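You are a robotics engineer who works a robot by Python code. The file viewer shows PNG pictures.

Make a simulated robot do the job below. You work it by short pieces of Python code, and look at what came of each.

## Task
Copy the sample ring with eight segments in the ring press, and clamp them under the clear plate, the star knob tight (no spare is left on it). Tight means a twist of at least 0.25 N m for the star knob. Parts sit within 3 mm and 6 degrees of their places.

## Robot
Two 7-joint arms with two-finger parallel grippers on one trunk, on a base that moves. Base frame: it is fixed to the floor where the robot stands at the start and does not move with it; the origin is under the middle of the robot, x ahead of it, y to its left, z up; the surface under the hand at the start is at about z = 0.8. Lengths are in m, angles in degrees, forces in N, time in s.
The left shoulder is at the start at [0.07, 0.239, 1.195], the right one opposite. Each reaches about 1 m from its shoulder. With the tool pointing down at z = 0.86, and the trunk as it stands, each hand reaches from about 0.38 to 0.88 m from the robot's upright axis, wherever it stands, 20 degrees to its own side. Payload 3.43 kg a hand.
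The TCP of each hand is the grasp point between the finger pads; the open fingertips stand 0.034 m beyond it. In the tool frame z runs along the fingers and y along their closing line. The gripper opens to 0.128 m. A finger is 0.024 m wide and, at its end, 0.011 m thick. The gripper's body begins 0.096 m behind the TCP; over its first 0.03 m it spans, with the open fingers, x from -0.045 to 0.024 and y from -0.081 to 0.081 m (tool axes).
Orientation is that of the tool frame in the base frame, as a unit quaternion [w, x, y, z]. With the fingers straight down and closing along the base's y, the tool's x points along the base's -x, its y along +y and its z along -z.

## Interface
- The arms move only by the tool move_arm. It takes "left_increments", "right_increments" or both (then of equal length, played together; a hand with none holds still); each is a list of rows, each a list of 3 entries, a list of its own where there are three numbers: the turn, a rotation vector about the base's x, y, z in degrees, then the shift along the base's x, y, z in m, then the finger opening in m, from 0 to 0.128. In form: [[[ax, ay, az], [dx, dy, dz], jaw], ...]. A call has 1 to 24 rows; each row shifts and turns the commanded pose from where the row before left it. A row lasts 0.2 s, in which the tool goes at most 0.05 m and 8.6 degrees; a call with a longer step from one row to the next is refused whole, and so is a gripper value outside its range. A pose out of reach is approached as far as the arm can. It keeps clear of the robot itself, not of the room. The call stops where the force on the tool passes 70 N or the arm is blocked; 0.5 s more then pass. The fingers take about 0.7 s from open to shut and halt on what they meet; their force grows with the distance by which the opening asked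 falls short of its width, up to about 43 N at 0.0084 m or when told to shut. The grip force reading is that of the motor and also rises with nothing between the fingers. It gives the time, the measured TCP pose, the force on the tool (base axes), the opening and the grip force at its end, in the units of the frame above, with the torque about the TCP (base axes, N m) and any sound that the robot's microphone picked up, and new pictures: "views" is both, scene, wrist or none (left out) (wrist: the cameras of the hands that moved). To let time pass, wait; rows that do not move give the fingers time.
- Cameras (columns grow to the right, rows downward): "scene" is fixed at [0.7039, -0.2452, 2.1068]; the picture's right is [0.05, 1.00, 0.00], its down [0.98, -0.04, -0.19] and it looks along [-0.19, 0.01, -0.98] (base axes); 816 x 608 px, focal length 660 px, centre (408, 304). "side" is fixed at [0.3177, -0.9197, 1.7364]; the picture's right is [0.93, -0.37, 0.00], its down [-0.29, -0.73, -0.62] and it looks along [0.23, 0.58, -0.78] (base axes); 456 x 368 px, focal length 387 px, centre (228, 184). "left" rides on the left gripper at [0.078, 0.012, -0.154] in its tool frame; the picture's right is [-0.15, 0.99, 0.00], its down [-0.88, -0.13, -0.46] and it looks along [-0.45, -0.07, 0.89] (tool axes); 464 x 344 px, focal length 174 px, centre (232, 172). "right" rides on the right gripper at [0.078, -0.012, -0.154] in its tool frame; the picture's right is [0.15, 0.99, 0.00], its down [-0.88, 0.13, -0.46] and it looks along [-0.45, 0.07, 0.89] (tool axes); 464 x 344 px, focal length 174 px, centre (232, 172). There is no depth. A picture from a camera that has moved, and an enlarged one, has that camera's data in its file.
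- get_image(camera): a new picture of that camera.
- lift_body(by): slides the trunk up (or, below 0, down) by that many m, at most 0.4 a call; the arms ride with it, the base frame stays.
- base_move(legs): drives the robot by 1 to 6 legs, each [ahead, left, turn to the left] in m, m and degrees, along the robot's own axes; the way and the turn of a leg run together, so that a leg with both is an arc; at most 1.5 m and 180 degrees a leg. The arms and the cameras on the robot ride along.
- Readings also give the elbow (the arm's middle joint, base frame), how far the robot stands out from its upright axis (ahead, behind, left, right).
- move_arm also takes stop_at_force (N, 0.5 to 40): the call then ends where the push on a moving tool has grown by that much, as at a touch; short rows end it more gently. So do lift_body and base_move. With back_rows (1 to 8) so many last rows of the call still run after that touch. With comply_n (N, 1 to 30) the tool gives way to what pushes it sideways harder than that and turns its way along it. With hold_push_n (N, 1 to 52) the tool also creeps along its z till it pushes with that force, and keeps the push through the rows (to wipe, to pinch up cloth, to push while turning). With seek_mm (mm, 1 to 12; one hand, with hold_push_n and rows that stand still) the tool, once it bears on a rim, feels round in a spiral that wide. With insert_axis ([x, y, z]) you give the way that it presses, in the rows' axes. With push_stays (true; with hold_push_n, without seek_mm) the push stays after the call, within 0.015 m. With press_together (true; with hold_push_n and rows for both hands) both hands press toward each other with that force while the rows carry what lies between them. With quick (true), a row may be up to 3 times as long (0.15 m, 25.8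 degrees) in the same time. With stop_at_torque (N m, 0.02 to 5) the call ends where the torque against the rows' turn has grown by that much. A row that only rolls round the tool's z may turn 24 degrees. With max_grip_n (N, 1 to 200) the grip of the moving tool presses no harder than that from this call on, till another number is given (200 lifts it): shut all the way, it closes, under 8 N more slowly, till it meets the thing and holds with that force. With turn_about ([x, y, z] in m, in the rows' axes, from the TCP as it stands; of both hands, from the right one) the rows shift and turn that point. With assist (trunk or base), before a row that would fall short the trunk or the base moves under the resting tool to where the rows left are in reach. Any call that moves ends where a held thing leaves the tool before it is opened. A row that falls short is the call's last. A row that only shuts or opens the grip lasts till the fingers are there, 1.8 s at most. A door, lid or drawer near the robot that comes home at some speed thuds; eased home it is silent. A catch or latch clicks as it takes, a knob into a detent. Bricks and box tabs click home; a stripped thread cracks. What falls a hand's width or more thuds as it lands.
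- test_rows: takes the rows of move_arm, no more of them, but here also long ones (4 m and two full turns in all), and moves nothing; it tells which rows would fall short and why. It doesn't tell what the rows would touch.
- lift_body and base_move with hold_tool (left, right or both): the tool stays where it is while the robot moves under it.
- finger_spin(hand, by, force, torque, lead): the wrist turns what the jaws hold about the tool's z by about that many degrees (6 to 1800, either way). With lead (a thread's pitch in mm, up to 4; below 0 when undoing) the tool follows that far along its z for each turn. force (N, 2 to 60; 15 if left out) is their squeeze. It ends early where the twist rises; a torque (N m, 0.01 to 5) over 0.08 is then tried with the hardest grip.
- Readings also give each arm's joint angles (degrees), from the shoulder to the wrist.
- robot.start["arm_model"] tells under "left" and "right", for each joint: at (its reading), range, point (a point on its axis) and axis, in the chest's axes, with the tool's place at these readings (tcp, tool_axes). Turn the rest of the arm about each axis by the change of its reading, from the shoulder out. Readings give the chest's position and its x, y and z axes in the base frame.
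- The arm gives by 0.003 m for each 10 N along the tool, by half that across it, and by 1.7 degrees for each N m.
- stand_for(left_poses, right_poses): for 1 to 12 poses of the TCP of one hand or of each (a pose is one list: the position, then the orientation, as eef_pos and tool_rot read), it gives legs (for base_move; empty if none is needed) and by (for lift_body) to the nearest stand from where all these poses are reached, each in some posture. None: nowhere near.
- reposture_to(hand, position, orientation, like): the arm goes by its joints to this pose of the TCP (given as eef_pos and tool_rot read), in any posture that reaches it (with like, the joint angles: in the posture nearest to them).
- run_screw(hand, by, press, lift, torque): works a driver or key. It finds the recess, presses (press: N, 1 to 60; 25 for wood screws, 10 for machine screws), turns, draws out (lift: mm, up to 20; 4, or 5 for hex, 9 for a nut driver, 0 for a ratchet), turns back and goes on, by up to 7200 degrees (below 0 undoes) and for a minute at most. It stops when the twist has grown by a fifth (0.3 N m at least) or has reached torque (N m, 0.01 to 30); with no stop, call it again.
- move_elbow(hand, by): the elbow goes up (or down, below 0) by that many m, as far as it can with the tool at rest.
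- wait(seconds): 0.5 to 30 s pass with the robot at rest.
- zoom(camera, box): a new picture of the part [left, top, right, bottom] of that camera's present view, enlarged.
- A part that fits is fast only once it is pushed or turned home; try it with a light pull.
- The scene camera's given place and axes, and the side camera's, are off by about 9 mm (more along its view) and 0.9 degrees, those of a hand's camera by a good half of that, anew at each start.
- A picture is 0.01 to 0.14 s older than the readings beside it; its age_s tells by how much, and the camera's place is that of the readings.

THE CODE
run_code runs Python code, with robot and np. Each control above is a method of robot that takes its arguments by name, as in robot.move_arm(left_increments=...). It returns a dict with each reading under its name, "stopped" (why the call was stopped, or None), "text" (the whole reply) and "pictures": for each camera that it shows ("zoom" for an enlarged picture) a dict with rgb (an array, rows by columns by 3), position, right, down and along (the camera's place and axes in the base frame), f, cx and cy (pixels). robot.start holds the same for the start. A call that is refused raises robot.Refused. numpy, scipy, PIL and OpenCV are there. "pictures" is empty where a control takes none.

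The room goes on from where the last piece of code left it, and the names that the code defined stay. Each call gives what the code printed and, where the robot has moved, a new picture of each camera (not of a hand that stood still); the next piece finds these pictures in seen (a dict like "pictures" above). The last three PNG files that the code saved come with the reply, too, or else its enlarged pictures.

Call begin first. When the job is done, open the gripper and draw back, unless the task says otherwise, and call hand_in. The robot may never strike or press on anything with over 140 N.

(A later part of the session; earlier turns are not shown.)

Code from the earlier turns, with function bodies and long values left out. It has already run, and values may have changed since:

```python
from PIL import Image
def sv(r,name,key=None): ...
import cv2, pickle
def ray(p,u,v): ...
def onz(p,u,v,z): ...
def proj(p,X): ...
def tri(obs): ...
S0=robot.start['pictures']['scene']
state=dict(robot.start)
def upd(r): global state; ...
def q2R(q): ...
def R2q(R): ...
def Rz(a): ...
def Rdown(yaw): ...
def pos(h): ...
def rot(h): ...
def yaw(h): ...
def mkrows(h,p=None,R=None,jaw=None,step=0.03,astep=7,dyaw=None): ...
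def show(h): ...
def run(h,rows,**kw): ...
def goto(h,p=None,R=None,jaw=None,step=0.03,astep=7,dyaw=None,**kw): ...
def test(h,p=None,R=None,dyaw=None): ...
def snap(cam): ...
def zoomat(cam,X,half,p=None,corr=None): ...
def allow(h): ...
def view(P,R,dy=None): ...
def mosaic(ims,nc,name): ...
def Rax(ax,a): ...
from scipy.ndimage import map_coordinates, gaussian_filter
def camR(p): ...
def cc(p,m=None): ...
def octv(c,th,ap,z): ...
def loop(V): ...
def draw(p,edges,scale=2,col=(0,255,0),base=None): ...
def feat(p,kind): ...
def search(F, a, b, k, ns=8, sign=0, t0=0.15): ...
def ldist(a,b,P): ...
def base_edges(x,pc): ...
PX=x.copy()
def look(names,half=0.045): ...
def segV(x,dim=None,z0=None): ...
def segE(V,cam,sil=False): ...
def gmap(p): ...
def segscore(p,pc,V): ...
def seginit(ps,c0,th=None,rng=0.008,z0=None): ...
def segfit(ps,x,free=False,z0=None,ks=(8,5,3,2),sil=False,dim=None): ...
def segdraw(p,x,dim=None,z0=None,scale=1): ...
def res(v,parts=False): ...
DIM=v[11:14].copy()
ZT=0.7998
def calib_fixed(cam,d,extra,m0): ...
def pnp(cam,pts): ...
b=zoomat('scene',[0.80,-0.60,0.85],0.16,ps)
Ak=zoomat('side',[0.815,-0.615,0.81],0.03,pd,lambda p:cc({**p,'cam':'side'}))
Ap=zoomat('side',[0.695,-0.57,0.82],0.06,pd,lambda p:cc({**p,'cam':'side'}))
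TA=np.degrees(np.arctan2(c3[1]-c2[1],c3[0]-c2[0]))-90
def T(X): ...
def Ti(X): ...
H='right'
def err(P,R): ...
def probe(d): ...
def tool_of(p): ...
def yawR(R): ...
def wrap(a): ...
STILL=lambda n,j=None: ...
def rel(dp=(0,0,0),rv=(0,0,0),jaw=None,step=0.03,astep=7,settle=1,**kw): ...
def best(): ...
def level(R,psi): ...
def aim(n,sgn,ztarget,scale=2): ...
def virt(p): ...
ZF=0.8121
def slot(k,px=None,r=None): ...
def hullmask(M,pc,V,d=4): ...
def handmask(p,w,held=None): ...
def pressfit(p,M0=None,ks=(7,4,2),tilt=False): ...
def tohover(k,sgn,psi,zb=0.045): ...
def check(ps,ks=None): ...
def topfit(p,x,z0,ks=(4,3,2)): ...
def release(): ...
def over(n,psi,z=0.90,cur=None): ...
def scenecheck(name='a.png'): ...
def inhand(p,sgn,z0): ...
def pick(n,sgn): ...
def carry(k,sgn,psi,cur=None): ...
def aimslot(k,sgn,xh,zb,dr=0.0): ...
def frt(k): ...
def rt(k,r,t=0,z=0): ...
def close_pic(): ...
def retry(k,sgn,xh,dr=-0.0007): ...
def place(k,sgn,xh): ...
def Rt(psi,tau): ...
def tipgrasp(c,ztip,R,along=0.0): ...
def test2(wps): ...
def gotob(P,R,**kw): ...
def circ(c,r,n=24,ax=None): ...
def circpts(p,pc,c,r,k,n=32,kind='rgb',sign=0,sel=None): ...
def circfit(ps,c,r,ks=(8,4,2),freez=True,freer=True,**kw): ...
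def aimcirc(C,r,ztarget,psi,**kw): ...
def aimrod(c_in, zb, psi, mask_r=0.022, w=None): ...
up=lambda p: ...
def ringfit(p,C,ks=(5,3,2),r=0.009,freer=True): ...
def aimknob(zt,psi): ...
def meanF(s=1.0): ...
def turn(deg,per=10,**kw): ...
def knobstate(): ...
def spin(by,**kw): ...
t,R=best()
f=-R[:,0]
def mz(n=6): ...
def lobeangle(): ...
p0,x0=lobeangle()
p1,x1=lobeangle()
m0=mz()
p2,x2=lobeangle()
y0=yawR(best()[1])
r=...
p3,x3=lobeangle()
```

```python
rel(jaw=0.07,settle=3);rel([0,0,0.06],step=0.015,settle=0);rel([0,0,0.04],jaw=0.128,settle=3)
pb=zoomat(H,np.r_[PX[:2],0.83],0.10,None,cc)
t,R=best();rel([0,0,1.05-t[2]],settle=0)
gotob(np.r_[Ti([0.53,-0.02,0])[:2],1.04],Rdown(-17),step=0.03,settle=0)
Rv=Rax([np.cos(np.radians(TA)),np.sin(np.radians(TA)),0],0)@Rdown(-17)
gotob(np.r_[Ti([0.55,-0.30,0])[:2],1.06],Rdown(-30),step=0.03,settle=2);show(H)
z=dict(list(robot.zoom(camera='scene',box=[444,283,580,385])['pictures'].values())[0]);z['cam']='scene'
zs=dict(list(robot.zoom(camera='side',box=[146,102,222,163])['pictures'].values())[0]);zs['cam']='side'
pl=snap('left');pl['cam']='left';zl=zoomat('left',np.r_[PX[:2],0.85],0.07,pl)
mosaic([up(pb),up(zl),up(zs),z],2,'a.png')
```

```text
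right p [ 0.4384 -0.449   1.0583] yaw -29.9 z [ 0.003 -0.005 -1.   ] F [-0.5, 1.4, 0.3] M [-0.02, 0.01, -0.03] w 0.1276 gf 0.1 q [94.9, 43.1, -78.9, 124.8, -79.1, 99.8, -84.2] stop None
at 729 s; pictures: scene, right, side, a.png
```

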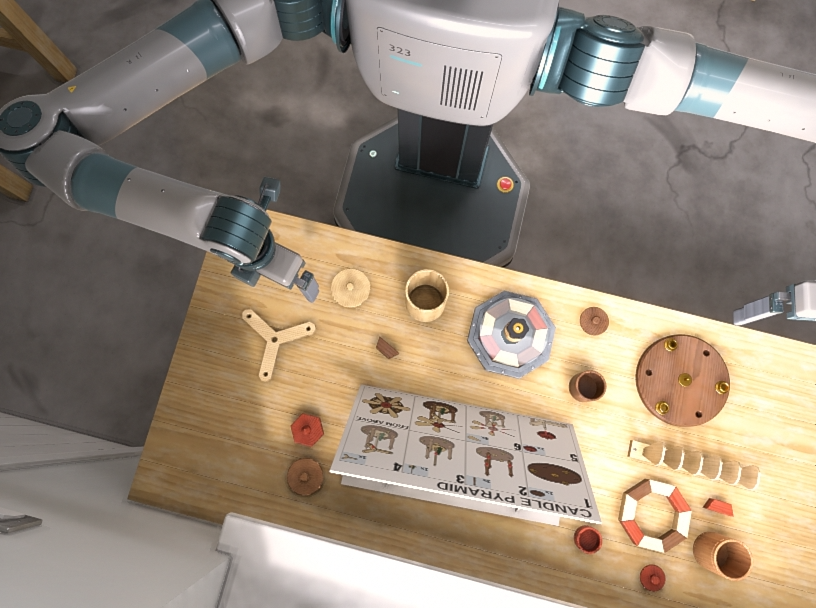

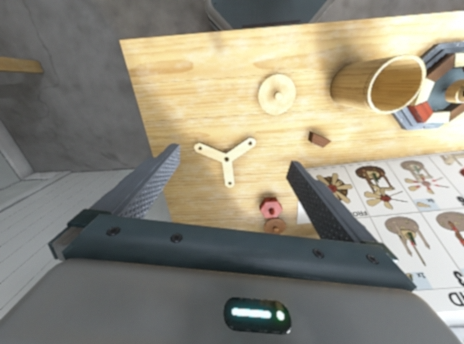

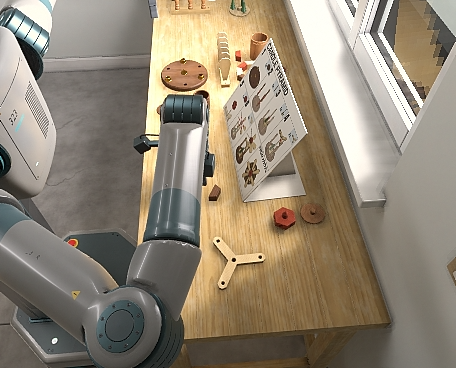

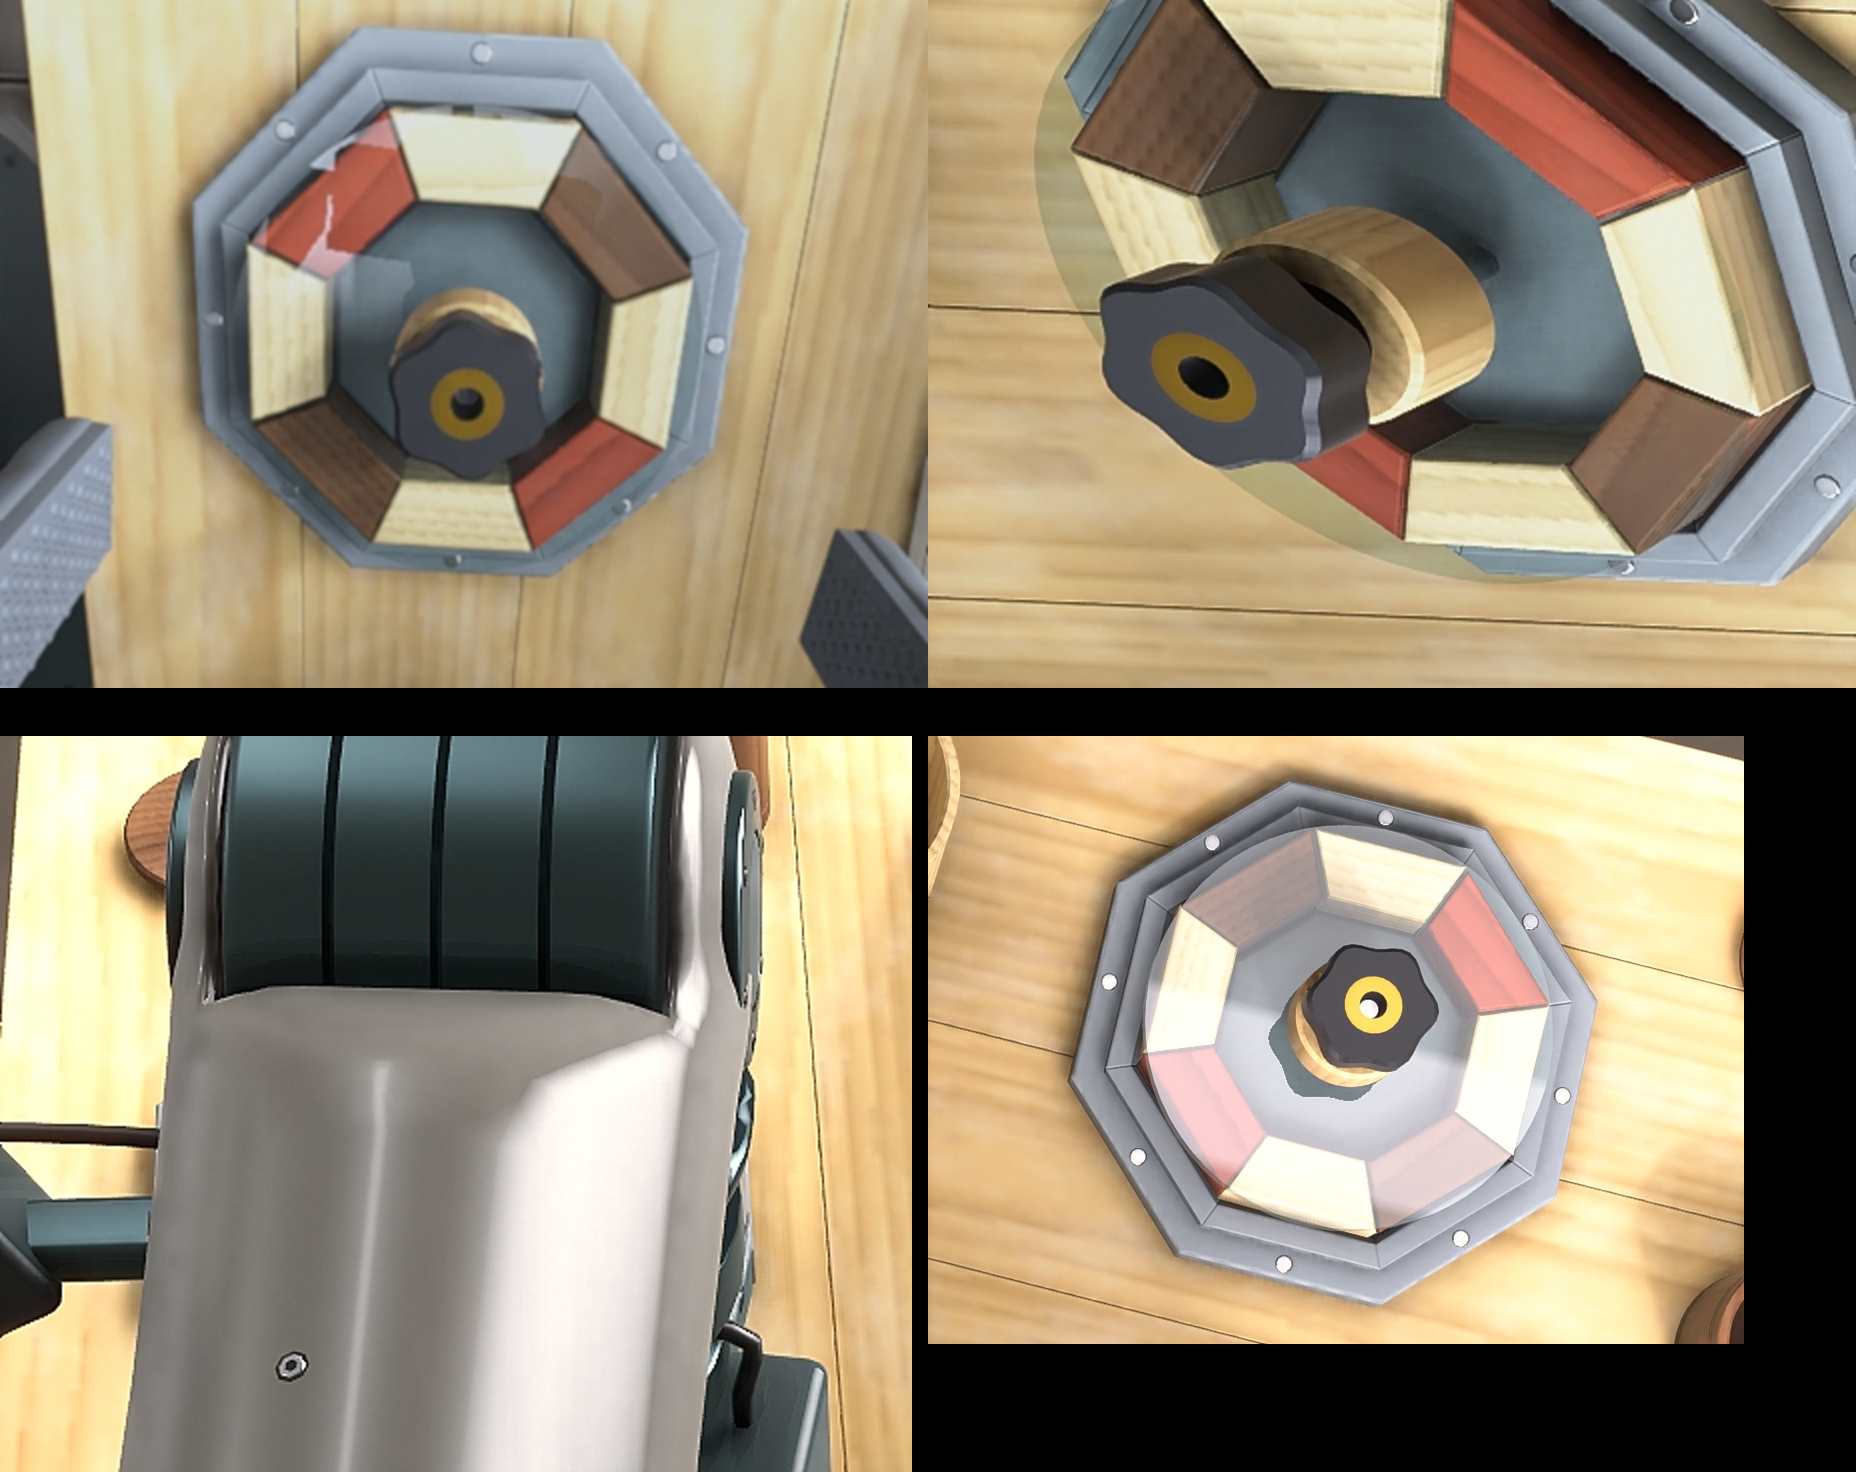

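```python
gotob([0.50,-0.62,1.03],Rdown(-45),step=0.03,settle=2);show(H)
zs=dict(list(robot.zoom(camera='side',box=[146,102,222,163])['pictures'].values())[0]);zs['cam']='side'
z=dict(list(robot.zoom(camera='scene',box=[444,283,580,385])['pictures'].values())[0]);z['cam']='scene'
def brass(p):
    im=p['rgb'].astype(float);pc=cc(p);C=np.r_[PX[:2],0.886];u,v=proj(pc,C);rp=0.009*p['f']/((C-pc['position'])@pc['along'])
    yy,xx=np.mgrid[:im.shape[0],:im.shape[1]];k=((xx-u)**2+(yy-v)**2<(1.55*rp)**2)&(im[...,0]-im[...,2]>50);return pc,xx[k].mean(),yy[k].mean()
print('knob top',tri([brass(zs),brass(z)]))
pc=cc(z);im=z['rgb'].copy()
for k in range(8):
    s=slot(k);im=draw(pc,loop(segV(s,None,ZF)[:4]),1,base=im)
def outline(p,k,x,z0):
    return topfit(p,slot(k,x),z0,ks=(5,3,2))
for p in (z,pb):
    x=pressfit(p)[0]
    for k in (0,2,4,6):
        s=slot(k,x);xx,ee=outline(p,k,x,ZF+x[3]);a=np.radians(s[2]);d=(xx[:2]-s[:2])*1e3
        print(p['cam'],k,'rad %.2f tan %.2f yaw %.2f e %.2f'%(d@[np.cos(a),np.sin(a)],d@[-np.sin(a),np.cos(a)],xx[2]-s[2],ee))
mosaic([draw(cc(zs),loop(circ([PX[0],PX[1],0.8622],0.0187,32))+loop(circ([PX[0],PX[1],0.8854],0.009,32))),cv2.resize(im,None,fx=1.2,fy=1.2)],2,'a.png')
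Sn=snap('scene');d=np.abs(gaussian_filter(Sn['rgb'].astype(float).mean(2),1)-gaussian_filter(S0['rgb'].astype(float).mean(2),1))
Image.fromarray(np.clip(d*4,0,255).astype(np.uint8)).save('b.png')
```

```text
right p [ 0.4989 -0.6204  1.0313] yaw -45.0 z [-0.003  0.003 -1.   ] F [-0.4, -0.3, -0.6] M [-0.02, 0.03, -0.01] w 0.1276 gf 0.0 q [91.5, 53.7, -81.0, 103.6, -86.6, 99.6, -101.5] stop None
knob top (array([ 0.5265, -0.0278,  0.8877]), [array([0.5, 0.1]), array([ 0.3, -0.8])])
scene 0 rad -0.16 tan -1.31 yaw -0.70 e 0.12
scene 2 rad 0.03 tan -1.35 yaw -1.19 e 0.54
scene 4 rad 0.51 tan -1.40 yaw -0.17 e 0.18
scene 6 rad -0.07 tan -1.15 yaw -0.49 e 0.27
right 0 rad 0.23 tan -1.43 yaw -0.96 e 0.16
right 2 rad 0.05 tan -1.76 yaw -1.13 e 0.20
right 4 rad 0.18 tan -1.08 yaw -0.46 e 0.36
right 6 rad 0.23 tan -0.85 yaw -0.42 e 0.10
at 732 s; pictures: scene, right, side, a.png, b.png
```

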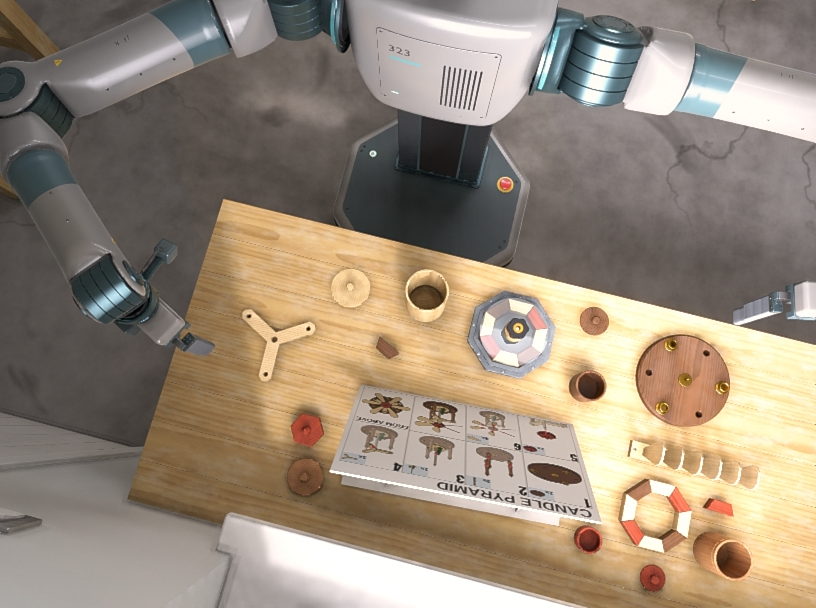

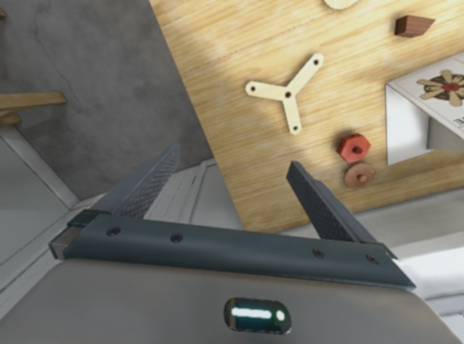

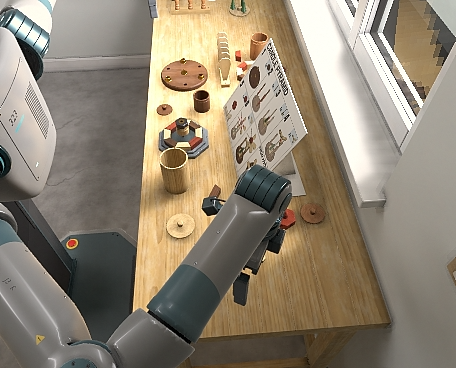

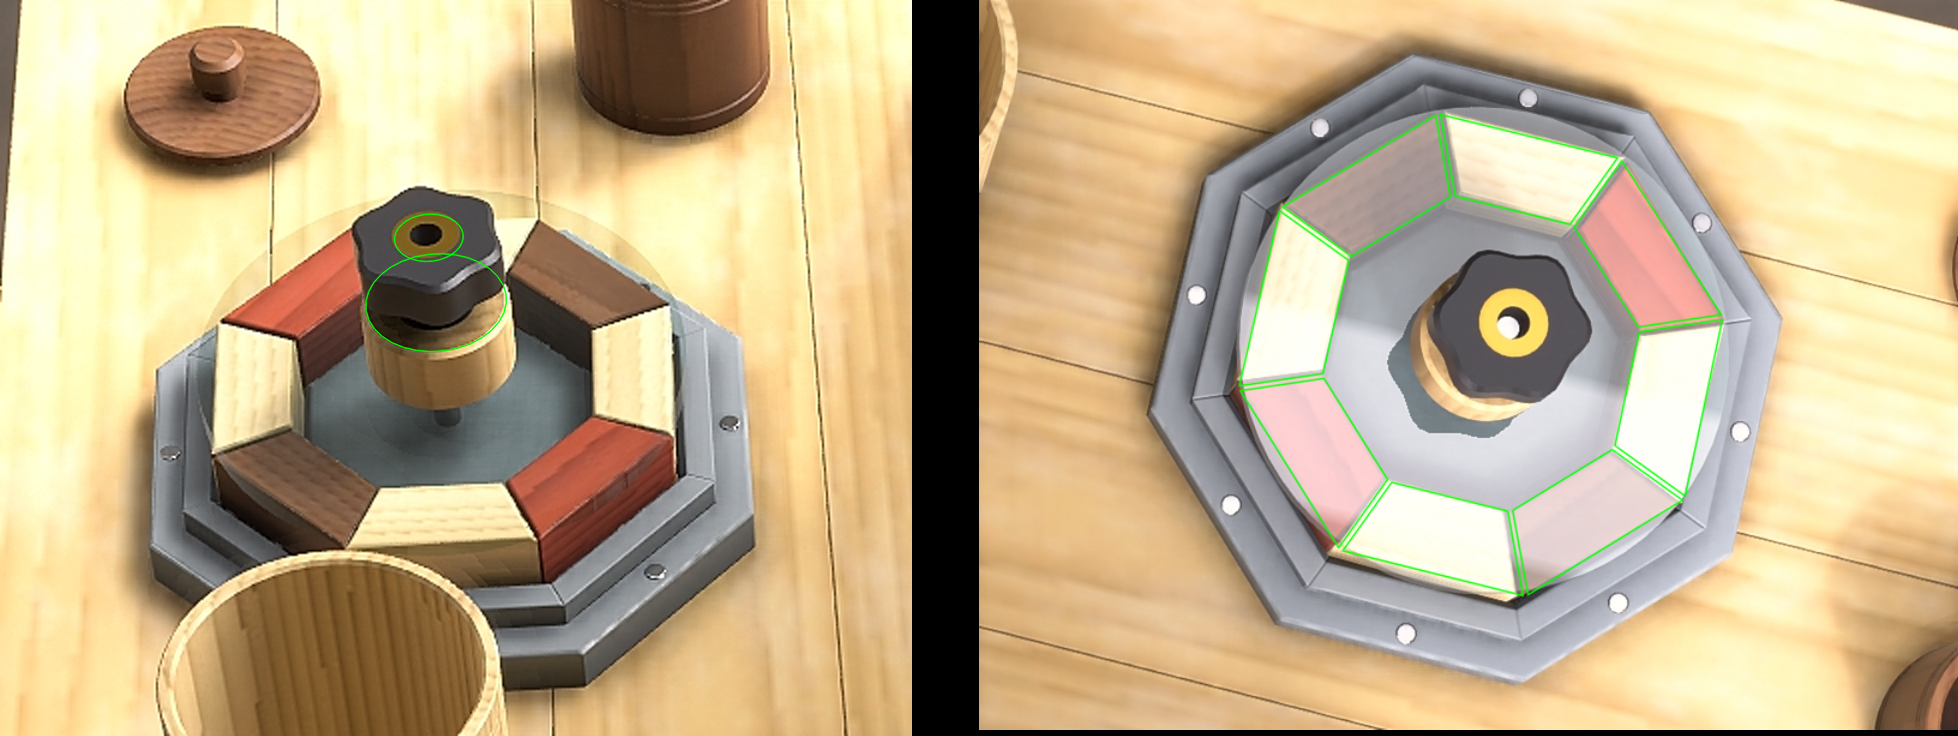

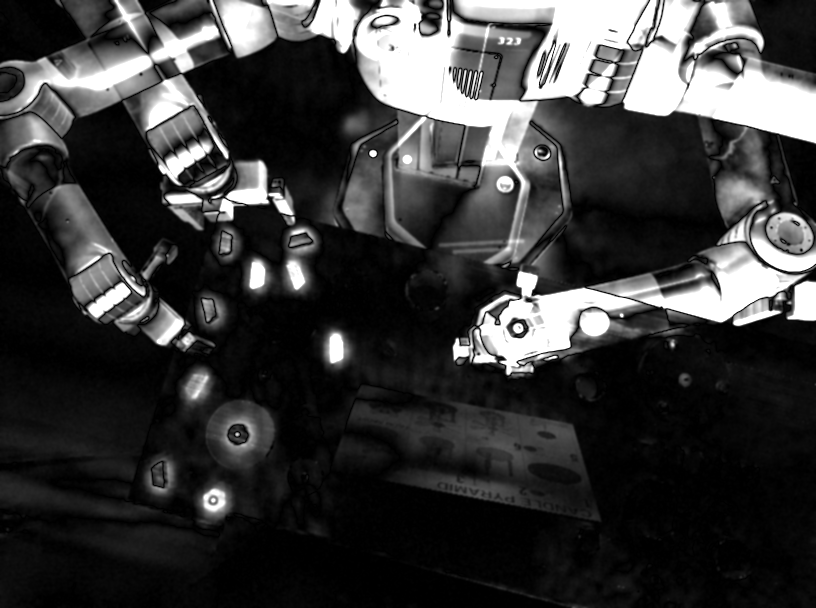

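```python
upd(robot.wait(seconds=5));show(H);show('left')
zs2=dict(list(robot.zoom(camera='side',box=[146,102,222,163])['pictures'].values())[0]);zs2['cam']='side'
z2=dict(list(robot.zoom(camera='scene',box=[444,283,580,385])['pictures'].values())[0]);z2['cam']='scene'
v1,e1=circfit([zs2,z2],[PX[0],PX[1],0.886],0.009,ks=(3,2,2));print('knob top on press',v1*1e3,e1)
v0,e0=circfit([Ak,b],[0.8105,-0.6122,0.8232],0.009,ks=(3,2,2));print('knob top on table',v0*1e3,e0)
vh0,eh=circfit([Ap,b],[0.6917,-0.5656,0.8275],0.0045,ks=(3,2,2),kind='lum',sign=-1);print('hub top on table',vh0*1e3,eh)
print('expected stack',(ZF+DIM[2]+(vh0[2]-ZT)+(v0[2]-ZT))*1e3)
print('change in 5 s',np.abs(gaussian_filter(z2['rgb'].astype(float).mean(2),2)-gaussian_filter(z['rgb'].astype(float).mean(2),2)).max())
im=draw(cc(zs2),[],4);Image.fromarray(im[320:900,600:1150]).save('a.png')
```

```text
right p [ 0.4991 -0.6201  1.0316] yaw -45.0 z [-0.003  0.003 -1.   ] F [0.3, 0.4, -0.3] M [0.0, -0.02, 0.01] w 0.1276 gf 0.1 q [91.5, 53.6, -81.0, 103.6, -86.6, 99.6, -101.5] stop None
left p [0.5593 0.3596 1.0987] yaw -6.7 z [ 0.002  0.004 -1.   ] F [-0.5, 0.6, 0.0] M [0.0, 0.04, 0.01] w 0.128 gf 0.0 q [127.7, 96.6, -100.5, 109.4, -84.8, 116.5, -155.4] stop None
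knob top on press [526.5035 -27.7726 886.737    9.0463] 0.11897962864923334
knob top on table [ 810.0919 -612.2176  823.9828    8.9627] 0.030225833762773276
hub top on table [ 691.3657 -565.7052  827.4131    4.4772] 0.14834642028035147
expected stack 886.2301671651236
change in 5 s 0.9966644801361895
at 737 s; pictures: scene, side, a.png
```

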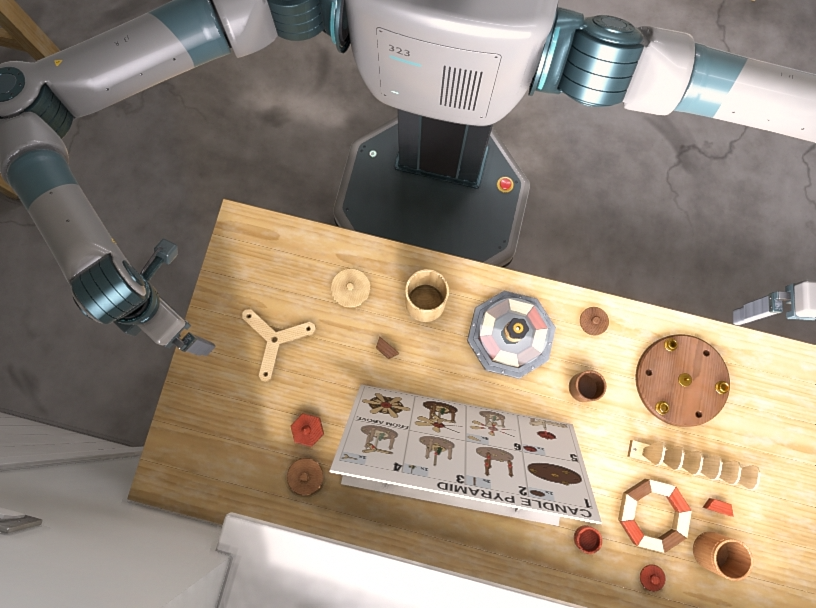

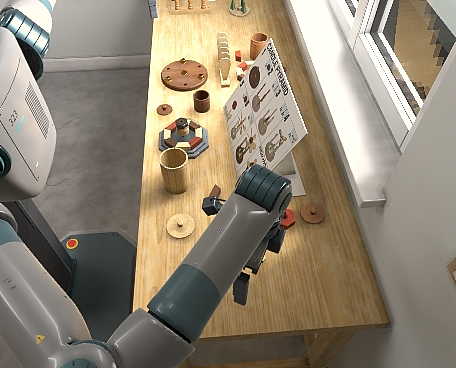

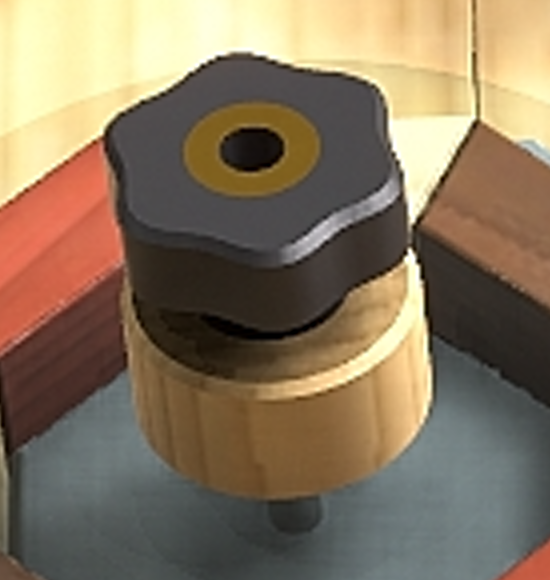

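Request:
hand_in()

```text
Handed in.
```

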